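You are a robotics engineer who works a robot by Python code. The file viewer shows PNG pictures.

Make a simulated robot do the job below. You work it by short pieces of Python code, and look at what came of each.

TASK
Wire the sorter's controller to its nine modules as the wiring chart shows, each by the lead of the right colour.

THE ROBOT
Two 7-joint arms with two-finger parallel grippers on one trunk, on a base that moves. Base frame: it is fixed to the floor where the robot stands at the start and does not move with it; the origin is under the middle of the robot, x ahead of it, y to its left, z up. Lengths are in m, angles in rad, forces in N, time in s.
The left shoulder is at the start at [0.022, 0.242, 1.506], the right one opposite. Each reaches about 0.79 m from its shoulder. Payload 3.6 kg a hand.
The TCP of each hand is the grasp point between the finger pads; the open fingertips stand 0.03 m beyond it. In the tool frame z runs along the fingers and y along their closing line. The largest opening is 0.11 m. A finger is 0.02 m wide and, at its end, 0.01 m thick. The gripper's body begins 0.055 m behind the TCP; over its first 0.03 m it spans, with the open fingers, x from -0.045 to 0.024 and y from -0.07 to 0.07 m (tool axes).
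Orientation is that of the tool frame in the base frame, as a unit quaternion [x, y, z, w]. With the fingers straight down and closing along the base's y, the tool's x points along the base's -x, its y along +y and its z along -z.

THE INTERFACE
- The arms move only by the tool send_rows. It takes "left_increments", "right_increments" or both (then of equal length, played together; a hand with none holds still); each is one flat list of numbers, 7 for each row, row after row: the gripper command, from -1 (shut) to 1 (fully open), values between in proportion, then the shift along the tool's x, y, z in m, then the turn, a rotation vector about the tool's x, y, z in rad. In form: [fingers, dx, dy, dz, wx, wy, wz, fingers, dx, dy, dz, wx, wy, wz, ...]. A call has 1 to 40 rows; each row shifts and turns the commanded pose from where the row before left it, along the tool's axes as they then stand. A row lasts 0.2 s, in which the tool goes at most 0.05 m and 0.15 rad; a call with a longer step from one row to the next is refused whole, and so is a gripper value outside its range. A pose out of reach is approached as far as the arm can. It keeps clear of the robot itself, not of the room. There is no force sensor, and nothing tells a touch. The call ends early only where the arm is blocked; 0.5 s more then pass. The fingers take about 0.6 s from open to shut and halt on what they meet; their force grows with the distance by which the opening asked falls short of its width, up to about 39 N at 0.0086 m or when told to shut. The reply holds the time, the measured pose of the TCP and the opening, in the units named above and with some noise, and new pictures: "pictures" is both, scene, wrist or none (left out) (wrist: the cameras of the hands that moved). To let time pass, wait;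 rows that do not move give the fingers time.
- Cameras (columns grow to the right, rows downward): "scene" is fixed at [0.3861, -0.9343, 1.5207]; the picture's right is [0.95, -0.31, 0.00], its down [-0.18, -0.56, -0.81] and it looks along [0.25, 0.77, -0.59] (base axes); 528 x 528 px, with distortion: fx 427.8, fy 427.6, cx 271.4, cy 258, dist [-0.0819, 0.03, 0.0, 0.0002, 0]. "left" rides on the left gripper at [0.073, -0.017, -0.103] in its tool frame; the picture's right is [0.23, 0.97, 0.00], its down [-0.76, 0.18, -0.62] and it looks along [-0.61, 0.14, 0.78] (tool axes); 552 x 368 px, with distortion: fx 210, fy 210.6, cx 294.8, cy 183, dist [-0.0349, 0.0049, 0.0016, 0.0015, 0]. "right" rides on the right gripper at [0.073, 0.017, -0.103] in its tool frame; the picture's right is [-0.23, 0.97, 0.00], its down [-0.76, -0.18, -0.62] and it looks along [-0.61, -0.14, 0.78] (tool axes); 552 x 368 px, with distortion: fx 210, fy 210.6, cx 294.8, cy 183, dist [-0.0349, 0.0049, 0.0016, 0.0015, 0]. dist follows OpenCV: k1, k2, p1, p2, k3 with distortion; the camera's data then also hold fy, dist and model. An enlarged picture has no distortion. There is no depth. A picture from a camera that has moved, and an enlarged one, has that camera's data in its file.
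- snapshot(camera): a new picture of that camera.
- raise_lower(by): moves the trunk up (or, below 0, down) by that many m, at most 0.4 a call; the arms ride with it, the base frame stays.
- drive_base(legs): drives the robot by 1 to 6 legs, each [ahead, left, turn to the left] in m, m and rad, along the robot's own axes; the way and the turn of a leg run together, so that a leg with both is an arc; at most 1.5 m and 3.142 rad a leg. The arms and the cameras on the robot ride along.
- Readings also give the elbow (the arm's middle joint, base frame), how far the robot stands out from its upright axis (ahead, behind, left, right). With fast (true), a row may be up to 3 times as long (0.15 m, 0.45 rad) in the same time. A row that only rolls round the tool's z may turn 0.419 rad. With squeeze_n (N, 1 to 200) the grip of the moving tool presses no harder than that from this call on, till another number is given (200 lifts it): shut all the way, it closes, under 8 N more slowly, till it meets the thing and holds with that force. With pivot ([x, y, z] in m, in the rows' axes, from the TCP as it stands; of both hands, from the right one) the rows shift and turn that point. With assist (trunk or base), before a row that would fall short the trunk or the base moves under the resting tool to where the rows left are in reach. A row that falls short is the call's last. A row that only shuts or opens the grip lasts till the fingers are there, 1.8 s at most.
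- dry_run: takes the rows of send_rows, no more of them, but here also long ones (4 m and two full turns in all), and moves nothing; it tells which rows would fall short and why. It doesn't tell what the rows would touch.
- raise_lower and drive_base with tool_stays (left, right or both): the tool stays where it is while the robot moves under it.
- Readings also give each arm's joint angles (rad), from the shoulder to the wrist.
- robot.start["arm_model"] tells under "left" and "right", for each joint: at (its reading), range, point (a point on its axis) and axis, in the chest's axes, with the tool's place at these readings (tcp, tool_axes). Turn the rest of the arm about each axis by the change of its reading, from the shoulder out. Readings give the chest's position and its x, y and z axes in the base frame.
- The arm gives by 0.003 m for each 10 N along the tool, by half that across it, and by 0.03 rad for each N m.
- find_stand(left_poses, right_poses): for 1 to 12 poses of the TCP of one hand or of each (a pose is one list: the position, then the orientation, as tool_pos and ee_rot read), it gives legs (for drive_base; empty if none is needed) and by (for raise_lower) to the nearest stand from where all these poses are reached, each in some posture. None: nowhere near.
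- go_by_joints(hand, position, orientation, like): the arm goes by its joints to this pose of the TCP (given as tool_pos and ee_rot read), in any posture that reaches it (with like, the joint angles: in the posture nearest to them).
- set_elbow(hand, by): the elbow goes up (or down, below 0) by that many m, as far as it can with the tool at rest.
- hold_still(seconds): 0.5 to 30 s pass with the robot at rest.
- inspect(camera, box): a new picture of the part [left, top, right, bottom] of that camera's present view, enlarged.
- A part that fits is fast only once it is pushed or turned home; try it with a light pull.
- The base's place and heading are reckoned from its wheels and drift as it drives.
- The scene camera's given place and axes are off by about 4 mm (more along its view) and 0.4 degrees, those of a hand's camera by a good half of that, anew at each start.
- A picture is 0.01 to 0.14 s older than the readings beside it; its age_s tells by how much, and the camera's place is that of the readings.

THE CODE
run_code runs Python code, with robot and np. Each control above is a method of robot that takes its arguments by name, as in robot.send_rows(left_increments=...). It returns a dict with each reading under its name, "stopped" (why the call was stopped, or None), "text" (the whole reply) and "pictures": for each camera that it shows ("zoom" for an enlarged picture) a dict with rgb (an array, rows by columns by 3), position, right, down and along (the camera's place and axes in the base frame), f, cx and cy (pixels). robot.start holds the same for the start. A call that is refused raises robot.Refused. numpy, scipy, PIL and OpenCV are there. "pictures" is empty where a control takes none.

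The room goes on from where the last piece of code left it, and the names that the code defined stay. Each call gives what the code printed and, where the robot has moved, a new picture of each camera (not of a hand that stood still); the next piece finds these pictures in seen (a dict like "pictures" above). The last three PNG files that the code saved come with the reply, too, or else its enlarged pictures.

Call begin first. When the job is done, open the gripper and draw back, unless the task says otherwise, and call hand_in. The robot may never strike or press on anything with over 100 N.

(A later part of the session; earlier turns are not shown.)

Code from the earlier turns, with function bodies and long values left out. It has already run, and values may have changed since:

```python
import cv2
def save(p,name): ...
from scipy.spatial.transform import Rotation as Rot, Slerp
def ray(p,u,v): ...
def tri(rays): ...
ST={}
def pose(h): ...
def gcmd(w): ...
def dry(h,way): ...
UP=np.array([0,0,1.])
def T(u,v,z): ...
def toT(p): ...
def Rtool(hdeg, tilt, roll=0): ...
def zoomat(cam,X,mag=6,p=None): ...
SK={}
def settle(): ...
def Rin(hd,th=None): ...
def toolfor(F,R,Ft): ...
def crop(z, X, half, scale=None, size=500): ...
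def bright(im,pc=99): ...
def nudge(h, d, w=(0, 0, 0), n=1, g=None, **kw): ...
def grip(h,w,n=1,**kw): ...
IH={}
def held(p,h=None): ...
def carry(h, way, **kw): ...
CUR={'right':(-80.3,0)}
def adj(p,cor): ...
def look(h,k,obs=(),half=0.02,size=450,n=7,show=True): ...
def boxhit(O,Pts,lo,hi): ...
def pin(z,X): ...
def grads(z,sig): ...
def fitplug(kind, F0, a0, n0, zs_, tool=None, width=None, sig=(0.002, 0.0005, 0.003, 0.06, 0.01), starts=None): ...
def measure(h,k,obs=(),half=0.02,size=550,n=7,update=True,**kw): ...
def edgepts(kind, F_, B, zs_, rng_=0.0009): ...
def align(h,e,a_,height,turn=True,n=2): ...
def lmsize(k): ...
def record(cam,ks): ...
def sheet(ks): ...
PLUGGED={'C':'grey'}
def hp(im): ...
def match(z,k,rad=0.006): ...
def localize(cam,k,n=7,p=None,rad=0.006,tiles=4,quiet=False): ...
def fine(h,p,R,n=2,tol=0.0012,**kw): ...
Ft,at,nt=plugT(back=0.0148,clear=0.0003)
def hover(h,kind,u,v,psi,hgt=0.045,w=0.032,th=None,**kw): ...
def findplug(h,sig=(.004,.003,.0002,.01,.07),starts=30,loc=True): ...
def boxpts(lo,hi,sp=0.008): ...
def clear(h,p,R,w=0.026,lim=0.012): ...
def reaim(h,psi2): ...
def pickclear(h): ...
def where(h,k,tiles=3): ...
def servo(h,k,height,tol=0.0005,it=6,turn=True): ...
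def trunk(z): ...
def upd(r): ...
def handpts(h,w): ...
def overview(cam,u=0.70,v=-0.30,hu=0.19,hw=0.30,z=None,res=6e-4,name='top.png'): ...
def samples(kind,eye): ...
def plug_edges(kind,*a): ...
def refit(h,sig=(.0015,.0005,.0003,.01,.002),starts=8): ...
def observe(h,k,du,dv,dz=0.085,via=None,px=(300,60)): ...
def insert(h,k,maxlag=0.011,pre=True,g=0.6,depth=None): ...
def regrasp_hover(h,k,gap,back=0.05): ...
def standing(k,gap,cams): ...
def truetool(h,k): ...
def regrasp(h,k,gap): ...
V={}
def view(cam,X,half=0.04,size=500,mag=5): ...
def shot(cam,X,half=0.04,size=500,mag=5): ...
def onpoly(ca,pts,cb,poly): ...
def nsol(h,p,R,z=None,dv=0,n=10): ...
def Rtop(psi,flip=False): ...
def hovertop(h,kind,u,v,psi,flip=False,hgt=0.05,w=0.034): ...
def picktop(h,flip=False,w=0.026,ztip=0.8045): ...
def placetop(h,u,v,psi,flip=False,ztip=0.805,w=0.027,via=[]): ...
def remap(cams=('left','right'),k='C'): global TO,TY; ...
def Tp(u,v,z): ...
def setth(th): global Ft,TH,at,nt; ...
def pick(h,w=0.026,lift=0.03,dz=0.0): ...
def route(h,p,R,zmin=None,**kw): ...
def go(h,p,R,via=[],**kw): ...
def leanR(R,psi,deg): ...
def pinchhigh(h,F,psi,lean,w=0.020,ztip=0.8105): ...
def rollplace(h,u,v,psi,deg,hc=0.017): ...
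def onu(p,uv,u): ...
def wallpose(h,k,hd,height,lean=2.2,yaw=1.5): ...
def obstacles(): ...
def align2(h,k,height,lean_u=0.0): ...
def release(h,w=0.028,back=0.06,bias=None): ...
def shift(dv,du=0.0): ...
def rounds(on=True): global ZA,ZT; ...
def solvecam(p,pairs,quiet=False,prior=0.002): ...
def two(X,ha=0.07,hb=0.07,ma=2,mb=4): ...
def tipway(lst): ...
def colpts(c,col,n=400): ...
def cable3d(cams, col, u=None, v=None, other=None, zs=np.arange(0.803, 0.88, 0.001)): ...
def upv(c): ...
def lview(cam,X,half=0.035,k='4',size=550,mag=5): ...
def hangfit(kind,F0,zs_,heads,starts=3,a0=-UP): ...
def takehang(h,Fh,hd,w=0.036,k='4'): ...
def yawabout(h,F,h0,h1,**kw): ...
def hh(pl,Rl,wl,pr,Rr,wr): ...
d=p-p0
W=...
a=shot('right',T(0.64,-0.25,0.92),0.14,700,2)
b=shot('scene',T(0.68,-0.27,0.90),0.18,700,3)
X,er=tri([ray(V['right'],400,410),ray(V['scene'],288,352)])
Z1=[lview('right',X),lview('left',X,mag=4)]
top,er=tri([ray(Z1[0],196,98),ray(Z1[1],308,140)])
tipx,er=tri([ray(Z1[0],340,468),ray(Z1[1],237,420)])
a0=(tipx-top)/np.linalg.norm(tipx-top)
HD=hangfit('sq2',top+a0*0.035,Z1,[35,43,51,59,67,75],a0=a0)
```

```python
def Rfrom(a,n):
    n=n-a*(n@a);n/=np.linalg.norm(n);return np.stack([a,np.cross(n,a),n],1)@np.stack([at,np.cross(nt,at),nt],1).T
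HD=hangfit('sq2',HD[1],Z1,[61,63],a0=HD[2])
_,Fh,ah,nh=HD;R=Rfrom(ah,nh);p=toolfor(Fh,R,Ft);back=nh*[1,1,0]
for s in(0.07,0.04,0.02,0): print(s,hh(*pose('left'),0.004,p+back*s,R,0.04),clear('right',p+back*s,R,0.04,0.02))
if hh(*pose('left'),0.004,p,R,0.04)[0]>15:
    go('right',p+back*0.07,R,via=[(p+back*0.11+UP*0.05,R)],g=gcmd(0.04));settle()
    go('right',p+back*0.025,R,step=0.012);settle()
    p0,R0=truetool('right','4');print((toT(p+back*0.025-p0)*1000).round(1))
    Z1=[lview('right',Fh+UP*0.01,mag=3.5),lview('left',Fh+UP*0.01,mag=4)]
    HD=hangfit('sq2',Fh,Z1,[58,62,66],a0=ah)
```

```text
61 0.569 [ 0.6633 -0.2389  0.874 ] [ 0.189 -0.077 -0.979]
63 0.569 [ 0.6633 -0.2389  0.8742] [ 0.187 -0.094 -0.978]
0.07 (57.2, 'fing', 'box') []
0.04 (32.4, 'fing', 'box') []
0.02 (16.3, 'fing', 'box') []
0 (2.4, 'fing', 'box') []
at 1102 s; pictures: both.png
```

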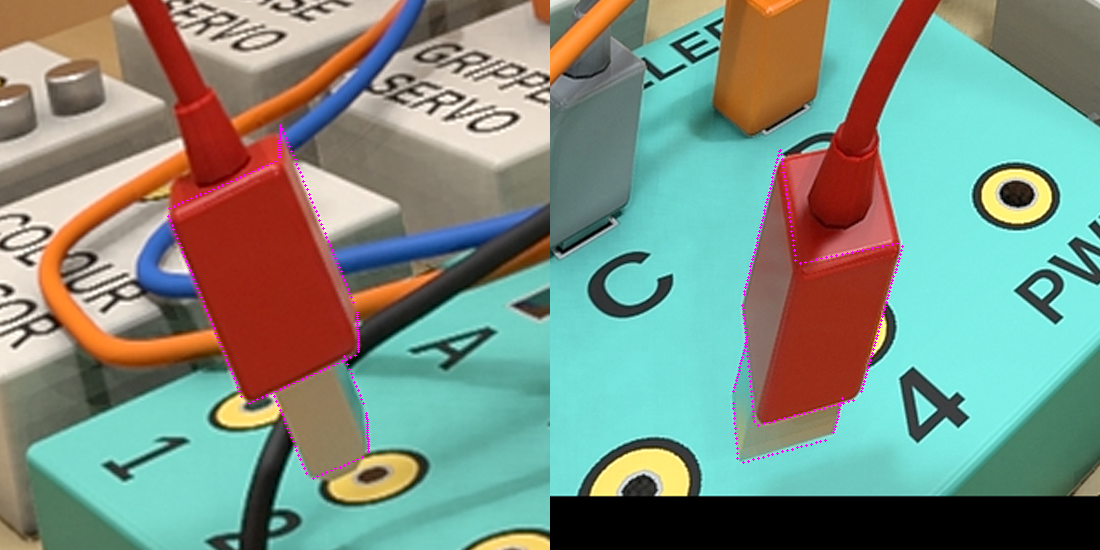

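```python
Cb=Fh-ah*0.010
pl,Rl=pose('left');print(toT(pl+Rl[:,2]*0.03))
for f in(1,0.5,0.25,0):
  for dth in(0,6):
    a2=-UP+(ah+UP)*f;a2/=np.linalg.norm(a2);R=Rfrom(a2,nh);R=Rot.from_rotvec(R[:,1]*np.radians(dth)).as_matrix()@R
    for sg in([1,-1] if dth else [1]):
        R=Rfrom(a2,nh);R=Rot.from_rotvec(sg*R[:,1]*np.radians(dth)).as_matrix()@R
        p=toolfor(Cb+(R@at)*0.010,R,Ft);print(f,sg*dth,toT(R[:,2]).round(2),hh(pl,Rl,0.004,p,R,0.04),clear('right',p,R,0.04,0.02))
```

```text
[ 0.6235 -0.2476  1.0018]
1 0 [ 0.43  0.44 -0.79] (2.4, 'fing', 'box') []
1 6 [ 0.4   0.36 -0.84] (1.6, 'fing', 'box') []
1 -6 [ 0.46  0.52 -0.72] (12.3, 'fing', 'box') []
0.5 0 [ 0.35  0.47 -0.81] (2.7, 'fing', 'box') []
0.5 6 [ 0.32  0.39 -0.86] (1.7, 'fing', 'box') []
0.5 -6 [ 0.39  0.55 -0.74] (12.0, 'fing', 'box') []
0.25 0 [ 0.31  0.49 -0.81] (5.0, 'fing', 'box') []
0.25 6 [ 0.27  0.41 -0.87] (1.9, 'fing', 'box') []
0.25 -6 [ 0.35  0.56 -0.75] (13.5, 'fing', 'box') []
0 0 [ 0.28  0.5  -0.82] (9.1, 'fing', 'box') []
0 6 [ 0.23  0.43 -0.87] (2.7, 'fing', 'body') []
0 -6 [ 0.32  0.58 -0.75] (17.4, 'fing', 'box') []
at 1102 s; pictures: none, as the robot has not moved
```

```python
for th in(42,38,34):
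  setth(th)
  for f in(1,0.6,0.3):
    a2=-UP+(ah+UP)*f;a2/=np.linalg.norm(a2);R=Rfrom(a2,nh);p=toolfor(Cb+a2*0.010,R,Ft)
    Ri=Rin(0);pi_=toolfor(SK['A'],Ri,Ft)
    print(th,f,toT(R[:,2]).round(2),hh(pl,Rl,0.004,p,R,0.04),clear('right',p,R,0.04,0.02),len(nsol('right',p,R,n=4)),'| at A',clear('right',pi_,Ri,0.026,0.02),len(nsol('right',pi_,Ri,z=1.11,n=4)))
setth(55)
```

```text
42 1 [ 0.48  0.6  -0.64] (22.6, 'fing', 'box') [] 3 | at A [('fing', 'ctrl', np.float64(4.7)), ('fing', 'plugB', np.float64(9.1)), ('fing', 'reliefB', np.float64(10.6))] 2
42 0.6 [ 0.43  0.62 -0.65] (22.7, 'fing', 'box') [] 0 | at A [('fing', 'ctrl', np.float64(4.7)), ('fing', 'plugB', np.float64(9.1)), ('fing', 'reliefB', np.float64(10.6))] 2
42 0.3 [ 0.4   0.64 -0.66] (23.9, 'fing', 'box') [] 1 | at A [('fing', 'ctrl', np.float64(4.7)), ('fing', 'plugB', np.float64(9.1)), ('fing', 'reliefB', np.float64(10.6))] 2
38 1 [ 0.49  0.64 -0.58] (28.9, 'fing', 'box') [] 1 | at A [('fing', 'ctrl', np.float64(4.7)), ('fing', 'plugB', np.float64(9.1)), ('fing', 'reliefB', np.float64(11.4))] 1
38 0.6 [ 0.45  0.66 -0.6 ] (28.6, 'fing', 'box') [] 2 | at A [('fing', 'ctrl', np.float64(4.7)), ('fing', 'plugB', np.float64(9.1)), ('fing', 'reliefB', np.float64(11.4))] 1
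38 0.3 [ 0.41  0.68 -0.61] (29.8, 'fing', 'box') [] 1 | at A [('fing', 'ctrl', np.float64(4.7)), ('fing', 'plugB', np.float64(9.1)), ('fing', 'reliefB', np.float64(11.4))] 1
34 1 [ 0.5   0.68 -0.53] (34.7, 'fing', 'box') [] 2 | at A [('fing', 'ctrl', np.float64(4.7)), ('fing', 'plugB', np.float64(9.1)), ('fing', 'reliefB', np.float64(12.1))] 1
34 0.6 [ 0.46  0.7  -0.54] (34.0, 'fing', 'box') [] 0 | at A [('fing', 'ctrl', np.float64(4.7)), ('fing', 'plugB', np.float64(9.1)), ('fing', 'reliefB', np.float64(12.1))] 1
34 0.3 [ 0.43  0.71 -0.55] (35.0, 'fing', 'box') [] 2 | at A [('fing', 'ctrl', np.float64(4.7)), ('fing', 'plugB', np.float64(9.1)), ('fing', 'reliefB', np.float64(12.1))] 1
at 1102 s; pictures: none, as the robot has not moved
```

```python
setth(41)
R=Rfrom(ah,nh);p=toolfor(Fh,R,Ft);back=nh*[1,1,0]
for s in(0.07,0.04,0.02,0): print(s,hh(*pose('left'),0.004,p+back*s,R,0.04),clear('right',p+back*s,R,0.04,0.02))
go('right',p+back*0.07,R,via=[(p+back*0.11+UP*0.05,R)],g=gcmd(0.04));settle()
go('right',p+back*0.025,R,step=0.012);settle()
p0,R0=truetool('right','4');print((toT(p+back*0.025-p0)*1000).round(1))
Z1=[lview('right',Fh+UP*0.01,mag=3.5),lview('left',Fh+UP*0.01,mag=4)]
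HD=hangfit('sq2',Fh,Z1,[58,62,66],a0=ah)
```

```text
0.07 (77.0, 'fing', 'box') []
0.04 (51.7, 'fing', 'box') []
0.02 (36.9, 'fing', 'box') []
0 (24.2, 'fing', 'box') []
right at [ 0.6106 -0.3198  0.9049] err [-2.1 -2.6  1.5] [ 0.12  0.06 -0.1 ] q [1.299, 0.817, -1.562, 1.986, 0.942, -0.665, 0.431]
right at [ 0.6343 -0.2781  0.9029] err [-0.4  0.1 -0.5] [ 0.12  0.06 -0.1 ] q [1.304, 0.661, -1.548, 1.861, 0.948, -0.703, 0.459]
[ 0.4 -2.5  0. ]
  loc right 14 shift [-0.4 -0.7 -1.1] turn [ 0.11 -0.05  0.03] px 0.31
  loc left 14 shift [-1.3  0.1  0.5] turn [-0.15 -0.07  0.08] px 0.18
58 0.634 [ 0.662  -0.2413  0.8738] [ 0.194 -0.101 -0.976]
62 0.523 [ 0.6618 -0.2412  0.8741] [ 0.193 -0.096 -0.976]
66 0.402 [ 0.6624 -0.2416  0.8733] [ 0.177 -0.111 -0.978]
at 1106 s; pictures: scene, right, both.png
```

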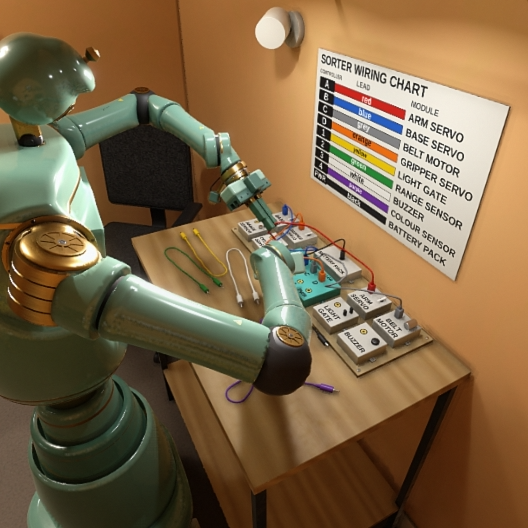

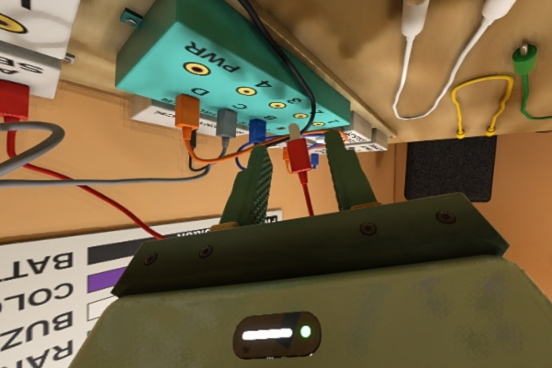

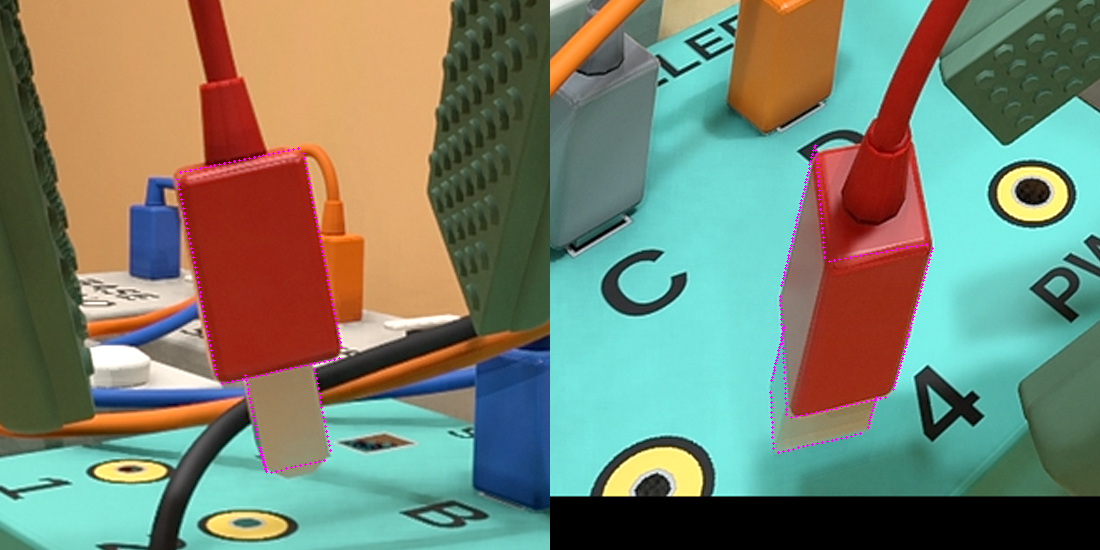

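```python
_,Fh,ah,nh=HD;R=Rfrom(ah,nh);p=toolfor(Fh,R,Ft)
p0,R0=truetool('right','4');w=Rot.from_matrix(R@R0.T).as_rotvec();print(np.degrees(w).round(1))
nudge('right',p-p0,w,n=4);settle()
for i in range(2):
    p0,R0=truetool('right','4');d=p-p0;print('off',(toT(d)*1000).round(1))
    if np.linalg.norm(d)<0.001: break
    nudge('right',d*0.8,n=2);settle()
print(hh(*pose('left'),0.004,*pose('right'),0.04))
Z1=[lview('right',Fh+UP*0.01,mag=3.5),lview('left',Fh+UP*0.01,mag=4)]
HD=hangfit('sq2',Fh,Z1,[58],a0=ah)
p0,R0=truetool('right','4');cr=R0.T@(HD[1]-p0)-Ft;print('plug off nominal a,y,n',(np.array([cr@at,cr[1],cr@nt])*1000).round(1))
```

```text
[-1.  -0.7 -3.1]
off [-1.   1.3  0.9]
off [-1.3 -0.1  0.3]
(23.4, 'fing', 'box')
  loc right 13 shift [-0.4 -0.4 -0.2] turn [-0.07 -0.1   0.05] px 0.23
  loc left 10 shift [-1.1  0.2  0.4] turn [-0.18 -0.08  0.05] px 0.13
58 0.555 [ 0.662  -0.2417  0.8735] [ 0.198 -0.119 -0.973]
plug off nominal a,y,n [ 0.6 -1.2  0. ]
at 1110 s; pictures: scene, right, both.png
```

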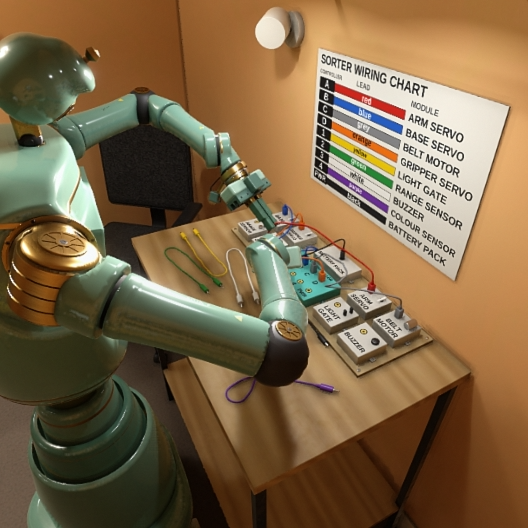

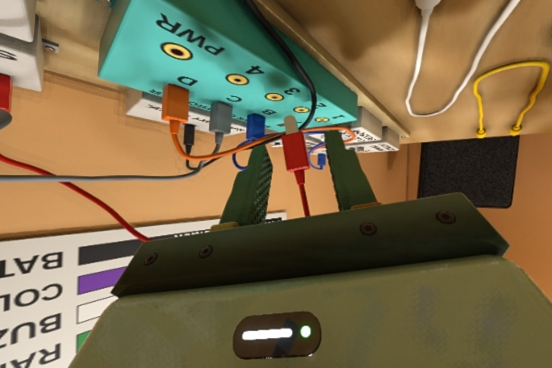

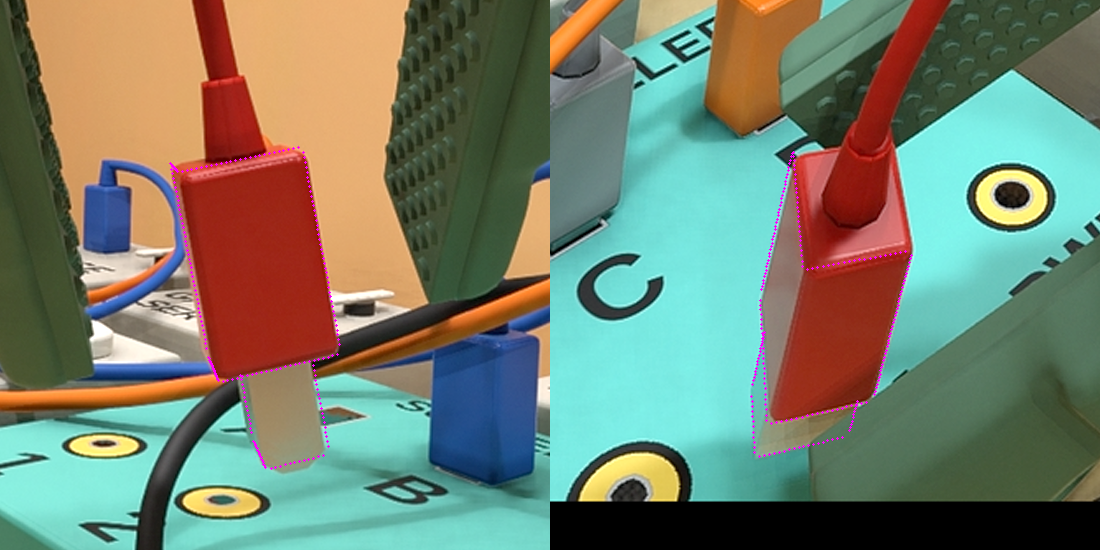

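```python
grip('right',0.020);wd=grip('right',0.0,2);print(wd)
IH['right']=('sq2',Ft+at*0.0005,at,nt);refit('right',sig=(.0015,.0005,.001,.03,.003))
if wd>0.0138 and wd<0.0152:
    grip('left',0.024,2);R=pose('left')[1];nudge('left',-R[:,2]*0.05,n=5);settle();nudge('left',T(-0.02,0.09,0.02),n=4);settle()
    print(ST['right_width'])
```

```text
0.0147
  fit 0.666 [ 0.55  0.13 -1.54] [1.2 0.1]
  fit 0.665 [ 0.57  0.13 -1.58] [1.2 0. ]
  fit 0.665 [ 0.53  0.11 -1.61] [1.5 0.1]
in hand a,y,n [19.4 -0.1  5.2]
0.0147
at 1118 s; pictures: scene, right, left, held.png
```

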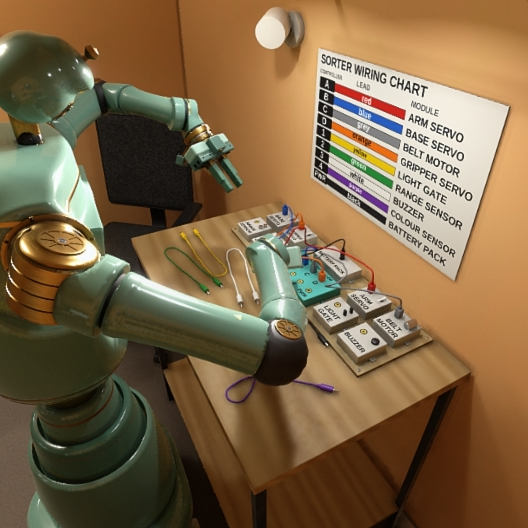

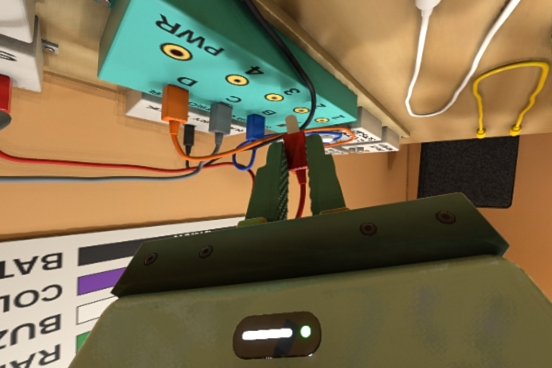

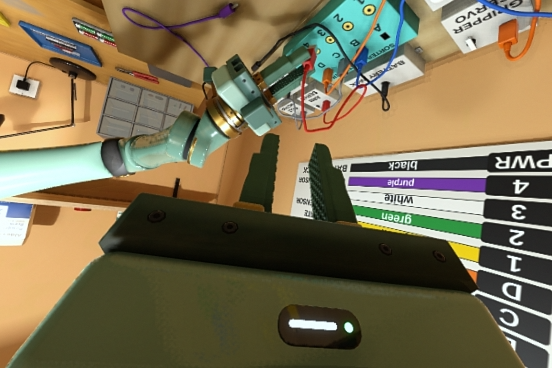

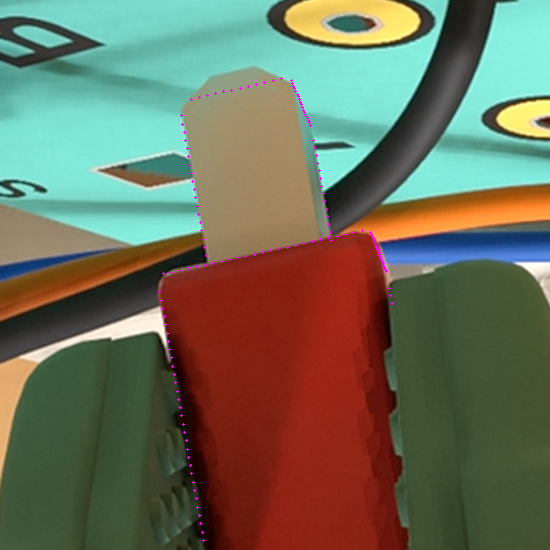

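```python
CUR['right']=(238,90)
carry('right',[(T(0.665,-0.235,0.915),232,90)],step=0.015)
trunk(1.11)
s=toT(SK['A'])
way=[(T(0.70,-0.20,0.925),200,90),(T(s[0],s[1],0.915),180,90)]
print(carry('right',way,test=True)[:200]);print(hh(*pose('left'),0.03,toolfor(SK['A']+UP*0.07,Rin(0),Ft),Rin(0),0.02))
_=observe('left','A',-0.14,0.27,0.16)
carry('right',way,step=0.02)
carry('right',[(SK['A']+UP*0.038,180,90)],step=0.01)
e=measure('right','A',['left'],sig=(.0015,.0005,.0015,.04,.003),starts=6)
```

```text
right at [ 0.6519 -0.2545  0.9474] err [ 1.9 -0.3  0.8] [-0.19  0.07  0.3 ] q [1.379, 0.574, -1.475, 1.81, 1.175, -0.866, 0.661]
chest [ 0.1883 -0.2326  1.108 ]
right hand would fall short: row 4 (row 4: the arm would meet the other arm; short by 0.006 m and 0.052 rad; another posture of the arm reaches the last pose; with assist the robot looks for a place f
(2.1, 'fing', 'wrist')
left at [ 0.666  -0.0107  0.9997] err [-0.9  1.5 -1.6] [ 0.01 -0.36  0.1 ] q [1.791, 1.216, -1.559, 1.854, 2.417, -0.864, -0.515]
right at [ 0.713  -0.1755  0.9472] err [-0.7 -0.7  0.6] [ 0.37 -0.08  0.17] q [1.632, 0.023, -1.48, 1.532, 1.141, -1.871, 2.046]
right at [ 0.7135 -0.173   0.9063] err [-0.6  1.9 -0.8] [-0.19 -0.24  0.03] q [1.567, 0.012, -1.527, 1.492, 1.045, -1.805, 2.039]
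  loc right 18 shift [-1.   0.6 -1.2] turn [-0.05 -0.14 -0.04] px 0.39
  loc left 23 shift [-0.7  0.6 -0.7] turn [-0.16  0.01  0.13] px 0.3
  fit 0.583 [-0.45 -0.28  1.72] [0.7 0.1]
  fit 0.578 [-0.54 -0.33  1.95] [0.8 0.1]
  fit 0.573 [-0.9  -0.36  2.13] [-1.7  0.2]
tip - socket [-2.19  1.87 25.68] axis [-0.027 -0.007 -1.   ] | in hand a,n from corner 19.0 6.9 pitch 1.8
at 1129 s; pictures: scene, right, left, both.png
```

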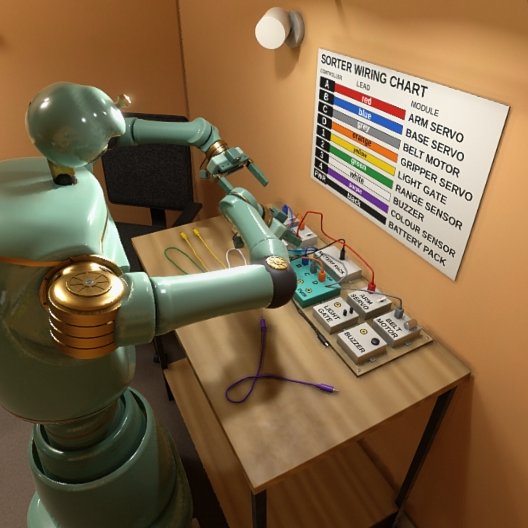

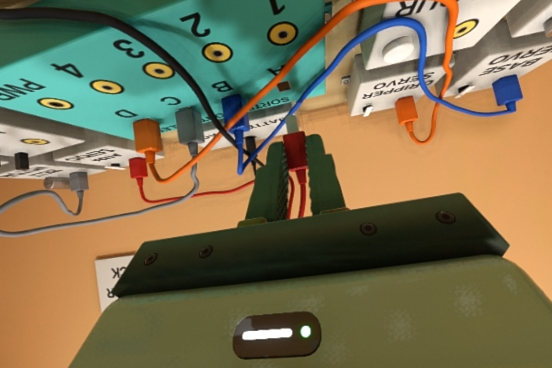

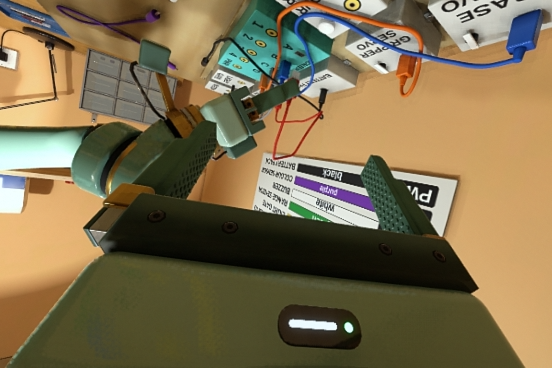

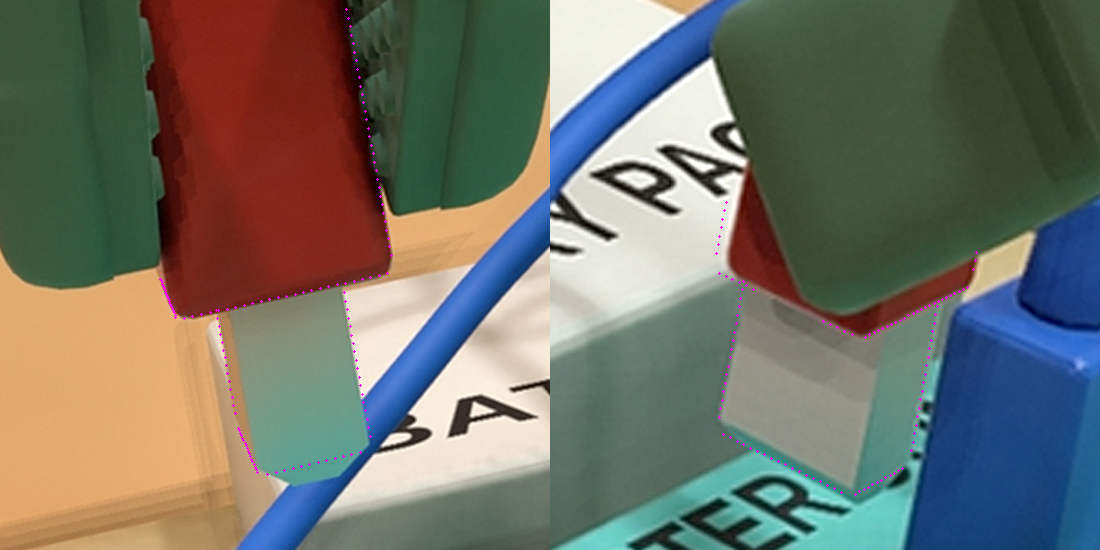

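```python
align('right',e[0],e[1],0.009,n=4)
e=measure('right','A',['left'],half=0.028,sig=(.001,.0005,.001,.03,.003),starts=6)
```

```text
loc right 20 shift [-1.1 -0.7 -1.3] turn [-0.1  -0.13  0.01] px 0.49
  loc left 17 shift [-0.7  0.6 -0.7] turn [-0.16  0.02  0.11] px 0.15
  fit 0.507 [-0.06 -0.05  0.1 ] [-0.2  0.1]
  fit 0.506 [-0.09 -0.05  0.09] [-0.6  0. ]
  fit 0.505 [-0.05 -0.04  0.09] [-0.2  0. ]
tip - socket [0.64 0.26 9.31] axis [ 0.003 -0.    -1.   ] | in hand a,n from corner 18.9 7.0 pitch 1.6
at 1131 s; pictures: scene, right, both.png
```

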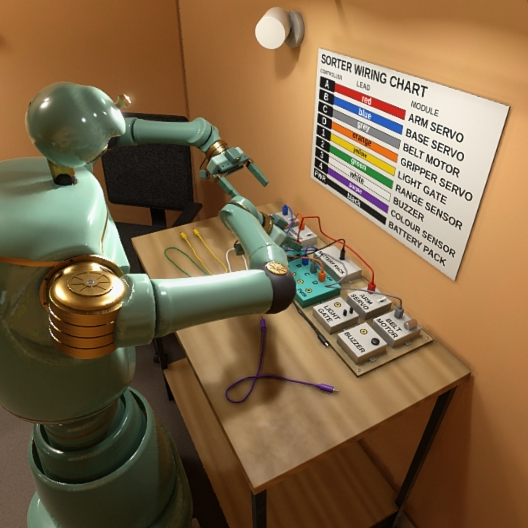

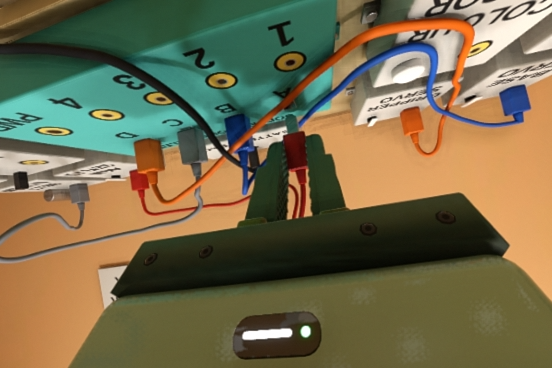

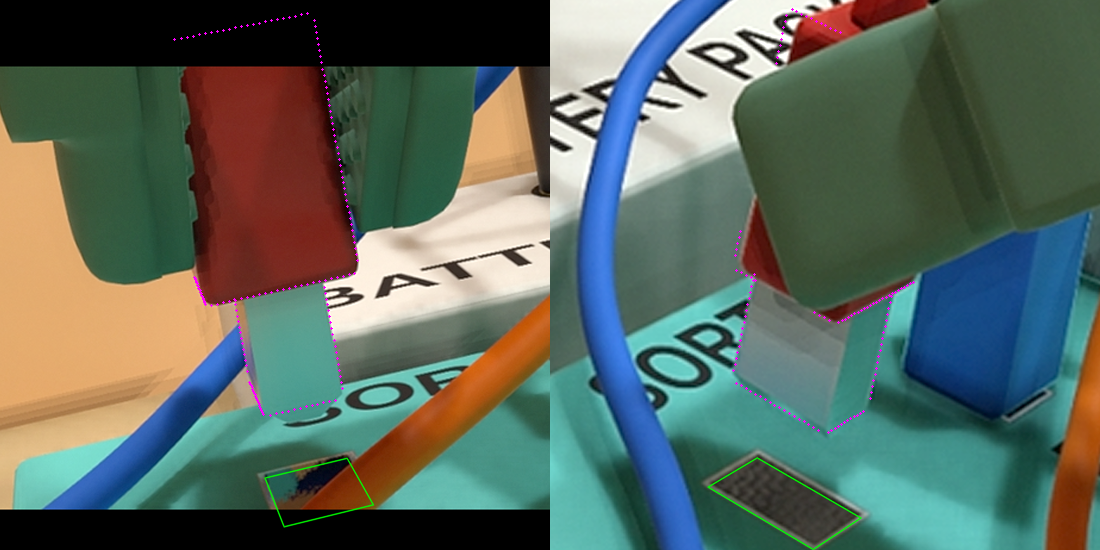

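```python
ok=insert('right','A');print(ok)
_=look('right','A',['left'])
```

```text
[('pre', [0.8, -0.4, 8.6], [0.003, -0.0]), (0.0, [-1.0, 0.0, 5.7]), (0.0, [-1.2, -0.1, 2.8]), (0.0, [-0.3, 0.2, 0.9]), (0.1, [0.4, -0.0, -2.0]), (1.3, [0.0, -0.0, -3.8]), (1.9, [0.1, -0.1, -7.2]), (4.5, [0.1, -0.1, -8.6]), (4.6, [0.1, -0.1, -12.5]), (6.4, [0.1, -0.0, -12.7]), (8.4, [0.1, -0.1, -12.7])]
lag 8.4 deepest -12.74 under a light pull [ -0.07  -0.03 -12.66]
True
  loc right 12 shift [-0.9  0.   0.1] turn [-0.1  -0.1   0.11] px 0.29
tip - socket [  0.01  -0.03 -12.62] axis [ 0.005 -0.004 -1.   ] n [-1.     0.004 -0.005]
  loc left 10 shift [-0.5  0.8 -0.6] turn [-0.17  0.03  0.09] px 0.16
at 1147 s; pictures: scene, right, both.png
```

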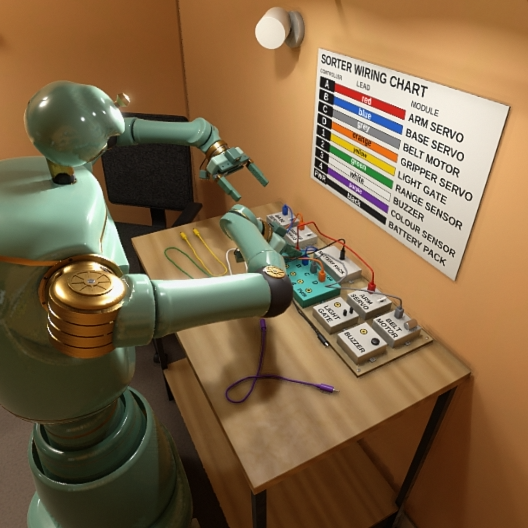

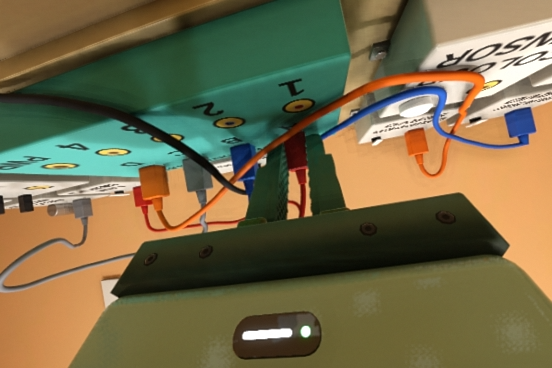

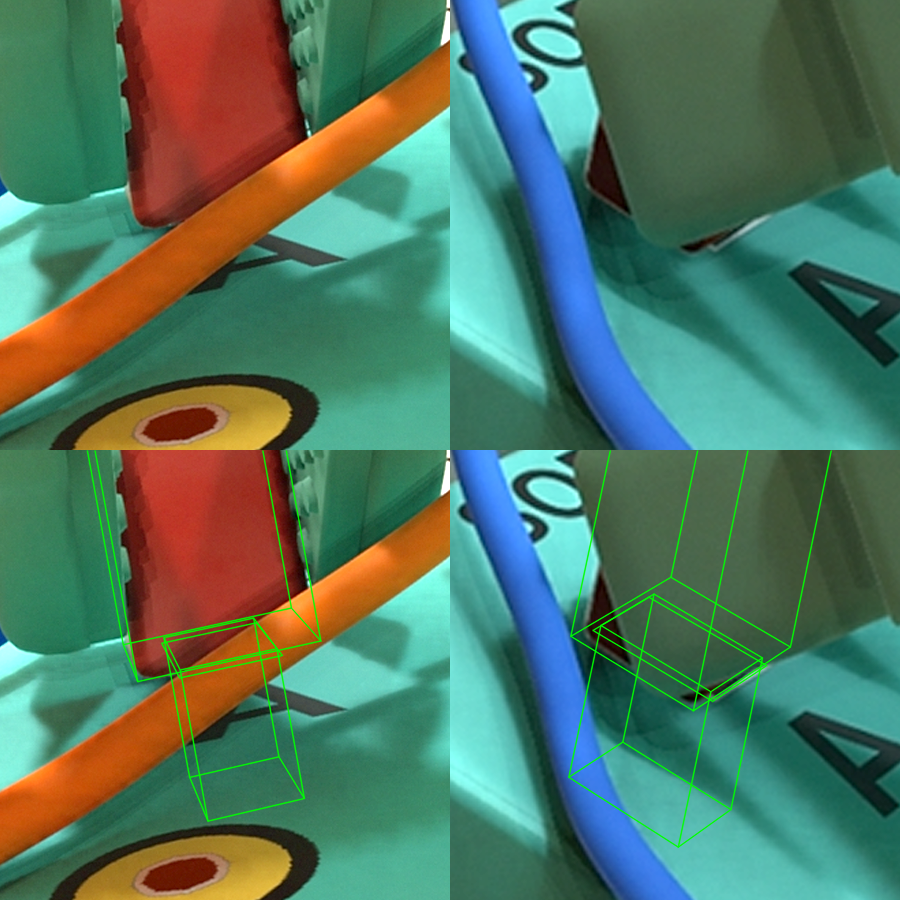

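```python
release('right',0.024,back=0.08);PLUGGED['A']='red'
R=Rin(0);p=toolfor(SK['C']+T(-0.075,0.0,0.03),R,Ft)
go('right',p,R,via=[(pose('right')[0]+T(-0.02,0,0.0),R)],g=gcmd(0.11));settle()
def gaps(cam,ks,half=0.016,size=330,name='both.png'):
    cor=localize(cam,ks[len(ks)//2],12);out=[]
    for k in ks:
        c=upv(crop(adj(zoomat(cam,SK[k]+UP*0.004,6),cor),SK[k]+UP*0.004,half,size=size));im=bright(c['rgb']).copy();cv2.putText(im,k,(5,22),0,0.8,(255,255,0),2);out.append(im)
    save(np.hstack(out),name)
gaps('right',['A','B','C','D'])
```

```text
right at [ 0.6399 -0.2572  0.8969] err [-0.1 -2.1 -1.1] [0.27 0.01 0.38] q [1.497, 0.307, -1.539, 1.997, 1.114, -2.051, 2.265]
  loc right 24 shift [-0.8 -0.5  0.5] turn [-0.06 -0.08  0.13] px 0.23
at 1154 s; pictures: scene, right, both.png
```

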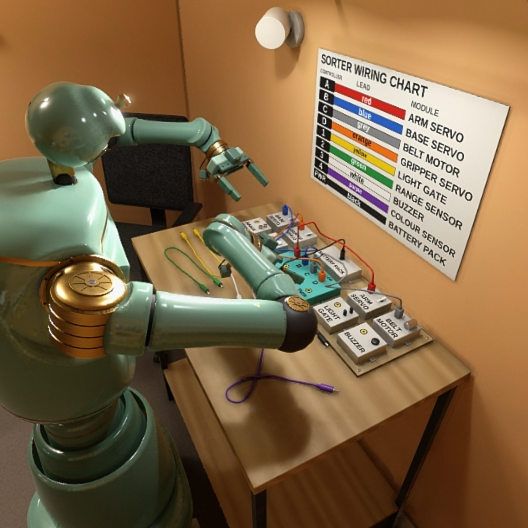

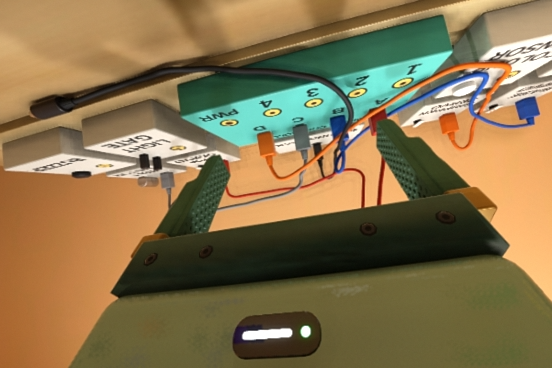

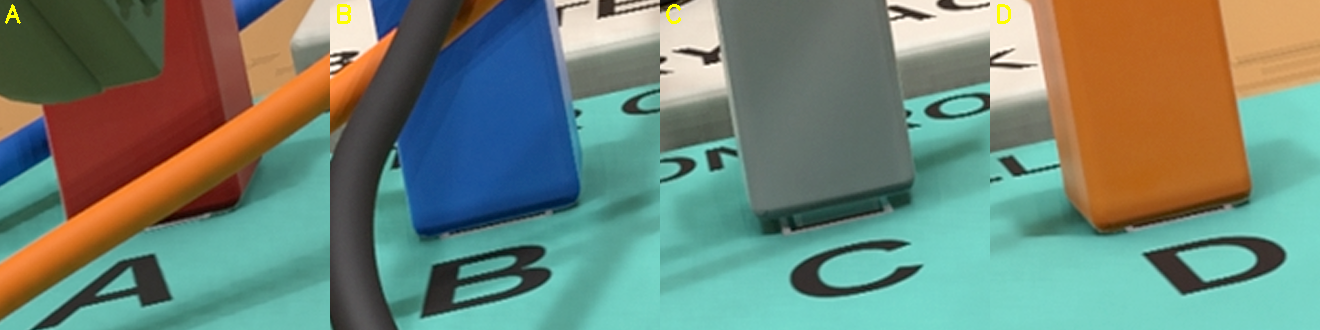

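```python
def regrip_at(h,k,kind,gap,hd=0,w=0.025):
    R=Rin(hd);p=toolfor(SK[k]+UP*gap,R,Ft);print(clear(h,p,R,w,0.012))
    go(h,p-R[:,2]*0.06,R,g=gcmd(w),step=0.02);settle()
    go(h,p-R[:,2]*0.03,R,step=0.012);settle()
    for back in(0.015,0.0):
        p0,R0=truetool(h,k);nudge(h,p-R[:,2]*back-p0,n=3);settle()
    for i in range(2):
        p0,R0=truetool(h,k);d=p-p0;print('off',(toT(d)*1000).round(1))
        if np.linalg.norm(d)<0.0009: break
        nudge(h,d*0.7,n=2);settle()
    p0,R0=truetool(h,k);IH[h]=(kind,R0.T@(SK[k]+UP*gap-p0),at,nt)
regrip_at('right','C','sq2',0.002)
a=shot('right',SK['C']+UP*0.015,0.035,550,3);b=shot('left',SK['C']+UP*0.02,0.05,550,6);save(np.hstack([a,b]),'both.png')
```

```text
[('fing', 'plugC', np.float64(5.5)), ('fing', 'ctrl', np.float64(6.7)), ('fing', 'reliefC', np.float64(8.5)), ('fing', 'plugD', np.float64(9.5)), ('fing', 'plugB', np.float64(9.5)), ('fing', 'reliefD', np.float64(11.1)), ('fing', 'reliefB', np.float64(11.1))]
right at [ 0.671  -0.2525  0.9111] err [0.4 2.8 1.7] [-0.29  0.27 -0.12] q [1.529, 0.281, -1.503, 1.887, 1.119, -1.981, 2.164]
right at [ 0.6922 -0.2565  0.8896] err [-0.3 -1.5 -0.1] [-0.24  0.27 -0.22] q [1.503, 0.279, -1.52, 1.796, 1.023, -1.852, 2.075]
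off [-0.2  0.3 -1.1]
off [-0.4  0.5  0.1]
at 1161 s; pictures: scene, right, both.png
```

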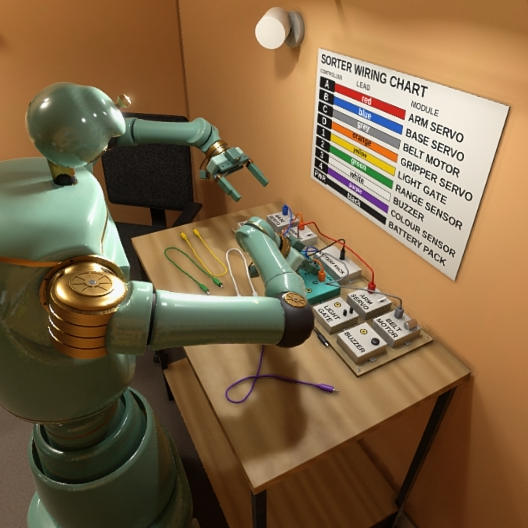

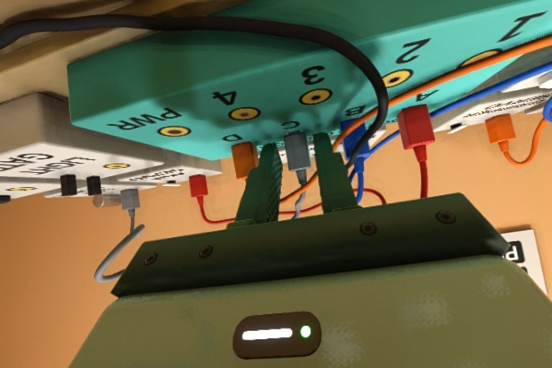

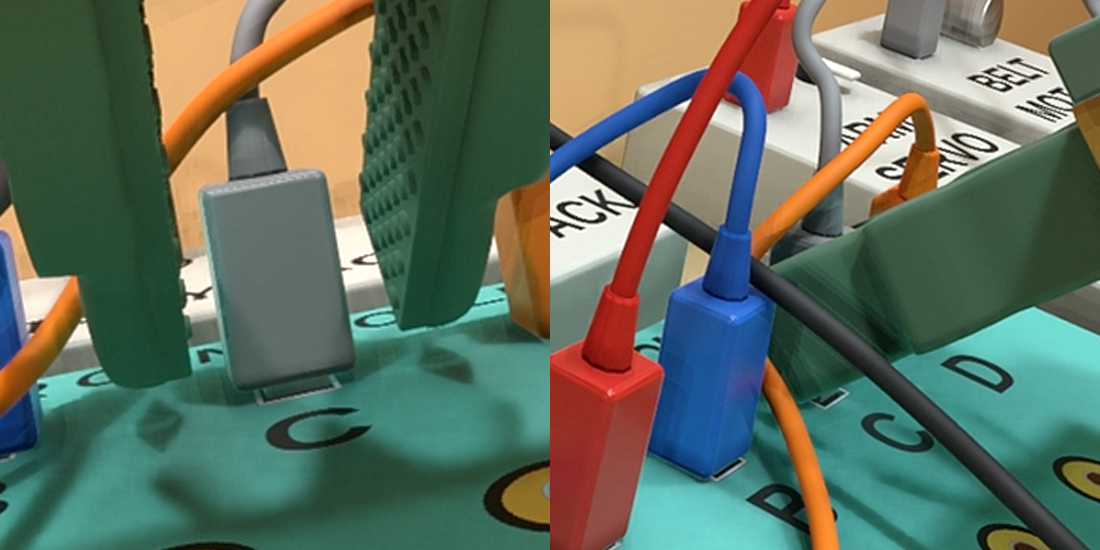

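```python
def presshome(h,k,maxlag=0.009):
    grip(h,0.019);wd=grip(h,0.0,2);print('width',wd)
    e=where(h,k)[0];z0=e[2];lag=0;log=[]
    for i in range(6):
        d=0.0025;nudge(h,-UP*d,n=2);settle();z=where(h,k)[0][2];lag=max(0,lag+d-(z0-z));log.append((round(float(lag)*1000,1),round(float(z)*1000,2)));mv=z0-z;z0=z
        if lag>maxlag-0.0015 and mv<0.0004 or lag>maxlag+0.001: break
    print('start',round(float(e[2])*1000,2),log)
    nudge(h,UP*(lag+0.002),n=4);settle();print('under a light pull',(toT(where(h,k)[0])*1000).round(2))
    nudge(h,-UP*0.003,n=2);settle()
presshome('right','C')
a=shot('right',SK['C']+UP*0.008,0.02,550,5);b=shot('left',SK['C']+UP*0.01,0.035,550,6);save(np.hstack([a,b]),'both.png')
```

```text
width 0.0149
start -10.87 [(2.5, -10.9), (4.6, -11.24), (6.9, -11.5), (9.2, -11.66)]
under a light pull [ -0.46   0.67 -11.28]
at 1170 s; pictures: scene, right, both.png
```

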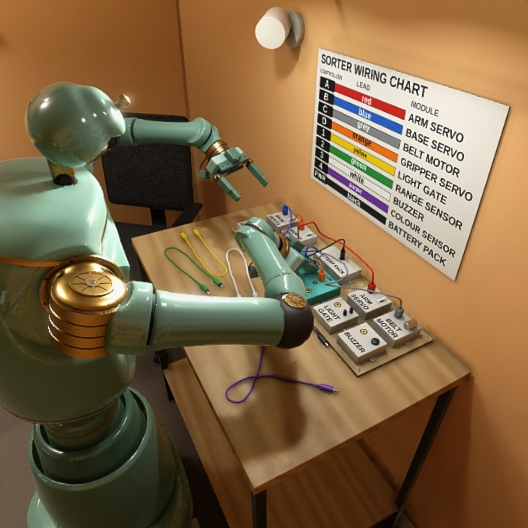

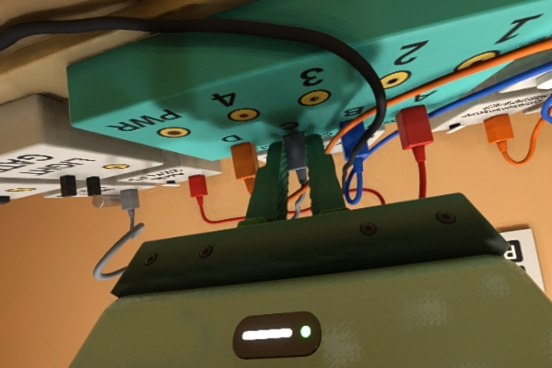

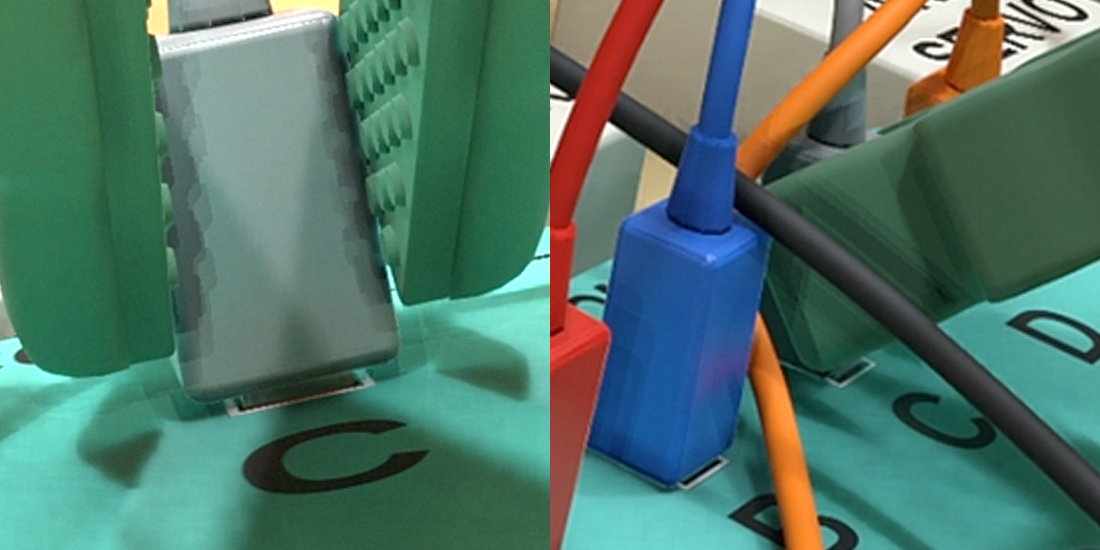

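```python
e=where('right','C')[0];z0=e[2];lag=-0.001;log=[(toT(e)*1000).round(2).tolist()]
for i in range(6):
    d=0.0015;nudge('right',UP*d-e*[0.5,0.5,0],n=2);settle();e=where('right','C')[0];lag=lag+d-(e[2]-z0);z0=e[2];log.append((round(float(lag)*1000,1),(toT(e)*1000).round(2).tolist()))
    if e[2]>-0.008 or lag>0.0062: break
print(log,ST['right_width'])
a=shot('right',SK['C']+UP*0.008,0.02,550,5);b=shot('scene',SK['belt']+UP*0.01,0.03,550,6);save(np.hstack([a,b]),'both.png')
```

```text
[[-0.39, 0.66, -11.28], (0.5, [-0.42, 0.66, -11.25]), (2.0, [-0.41, 0.65, -11.26]), (3.4, [-0.42, 0.63, -11.14]), (4.6, [-0.41, 0.63, -10.88]), (4.9, [-0.32, 0.6, -9.64]), (5.8, [-0.23, 0.55, -9.11])] 0.0144
at 1176 s; pictures: scene, both.png
```

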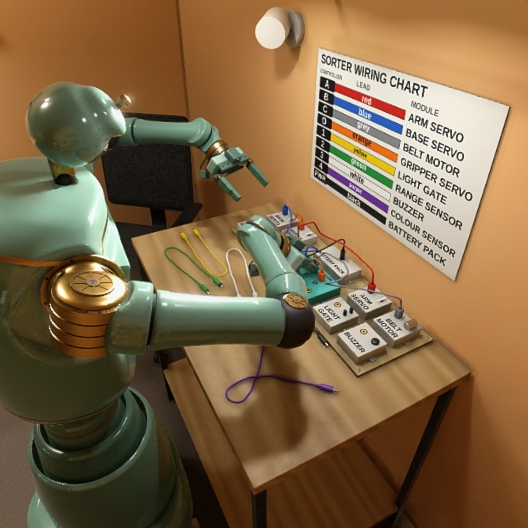

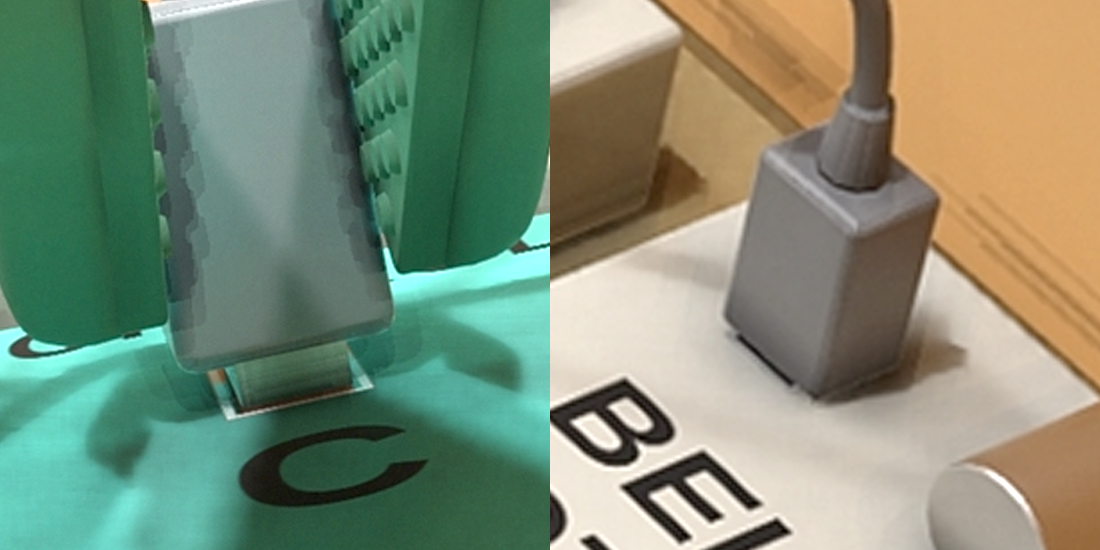

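```python
nudge('right',-UP*0.0055+T(-0.001,0.0017,0),n=3);settle()
grip('right',0.022,2);settle()
R=Rin(0);p=toolfor(SK['C']+UP*0.0042,R,Ft)
for i in range(3):
    p0,R0=truetool('right','C');d=p-p0;w=Rot.from_matrix(R@R0.T).as_rotvec();print('off',(toT(d)*1000).round(1),np.degrees(toT(w)).round(2))
    if np.linalg.norm(d)<0.0008 and np.linalg.norm(w)<0.005: break
    nudge('right',d*0.7,w*0.8,n=2);settle()
F2,a2=standing('C',0.004,['right'])
```

```text
off [-1.2  0.5  1.6] [0.09 0.15 0.12]
off [-0.9  0.  -0.5] [0.12 0.11 0.13]
off [-0.3 -0.3 -0.1] [0.11 0.13 0.15]
  loc right 15 shift [-0.3  0.8  0.2] turn [-0.09 -0.16  0.02] px 0.55
  fit 0.441 [-0.83 -0.18  0.01] [0.8 0.4]
  fit 0.441 [-0.73 -0.16 -0.21] [0.7 0.5]
  fit 0.441 [-0.71 -0.16 -0.32] [0.7 0.5]
front face [-0.   0.2  4.8] [-0.015 -0.007 -1.   ]
at 1182 s; pictures: scene, right, both.png
```

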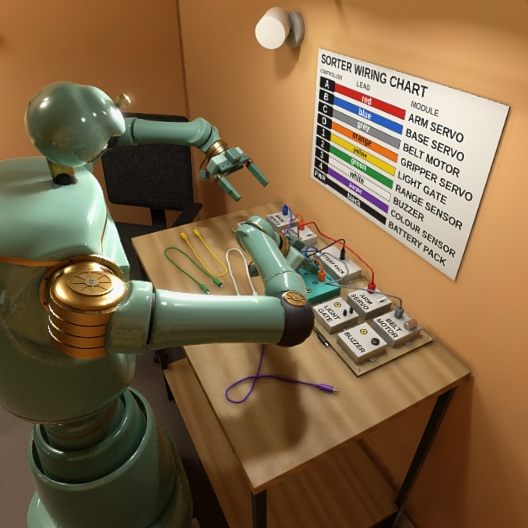

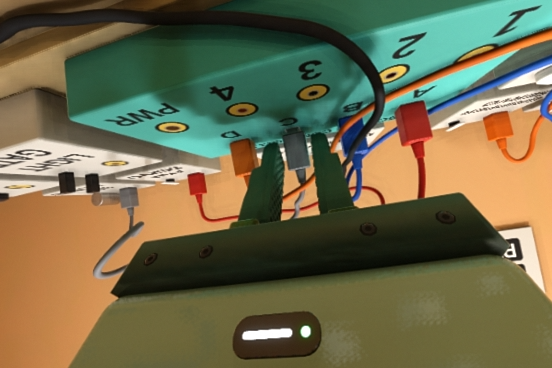

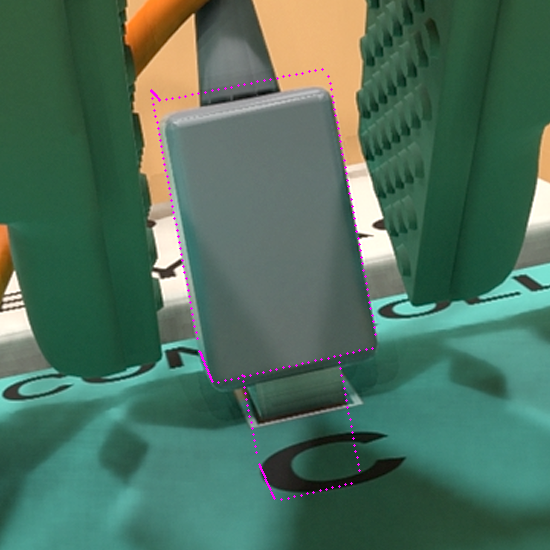

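```python
p0,R0=truetool('right','C');IH['right']=('sq2',R0.T@(SK['C']+UP*0.0045-p0),at,nt)
grip('right',0.018);print(grip('right',0.0,2))
e=where('right','C')[0];z0=e[2];lag=0;log=[(toT(e)*1000).round(2).tolist()]
for d in(0.004,0.004,0.003,0.002,0.002):
    nudge('right',-UP*d,n=2);settle();e=where('right','C')[0];lag=lag+d-(z0-e[2]);z0=e[2];log.append((round(float(lag)*1000,1),(toT(e)*1000).round(2).tolist()))
    if lag>0.0085: break
print(log)
a=shot('right',SK['C']+UP*0.008,0.02,550,5)
nudge('right',UP*(lag+0.001),n=4);settle();print('under a light pull',(toT(where('right','C')[0])*1000).round(2));nudge('right',-UP*0.002,n=2);settle()
b=shot('right',SK['C']+UP*0.008,0.02,550,5);save(np.hstack([a,b]),'both.png')
```

```text
0.0148
[[-0.11, 0.1, -8.37], (3.9, [-0.18, 0.07, -8.52]), (5.9, [-0.31, 0.02, -10.5]), (8.7, [-0.33, 0.0, -10.67])]
under a light pull [ -0.41  -0.03 -10.4 ]
at 1190 s; pictures: scene, right, both.png
```

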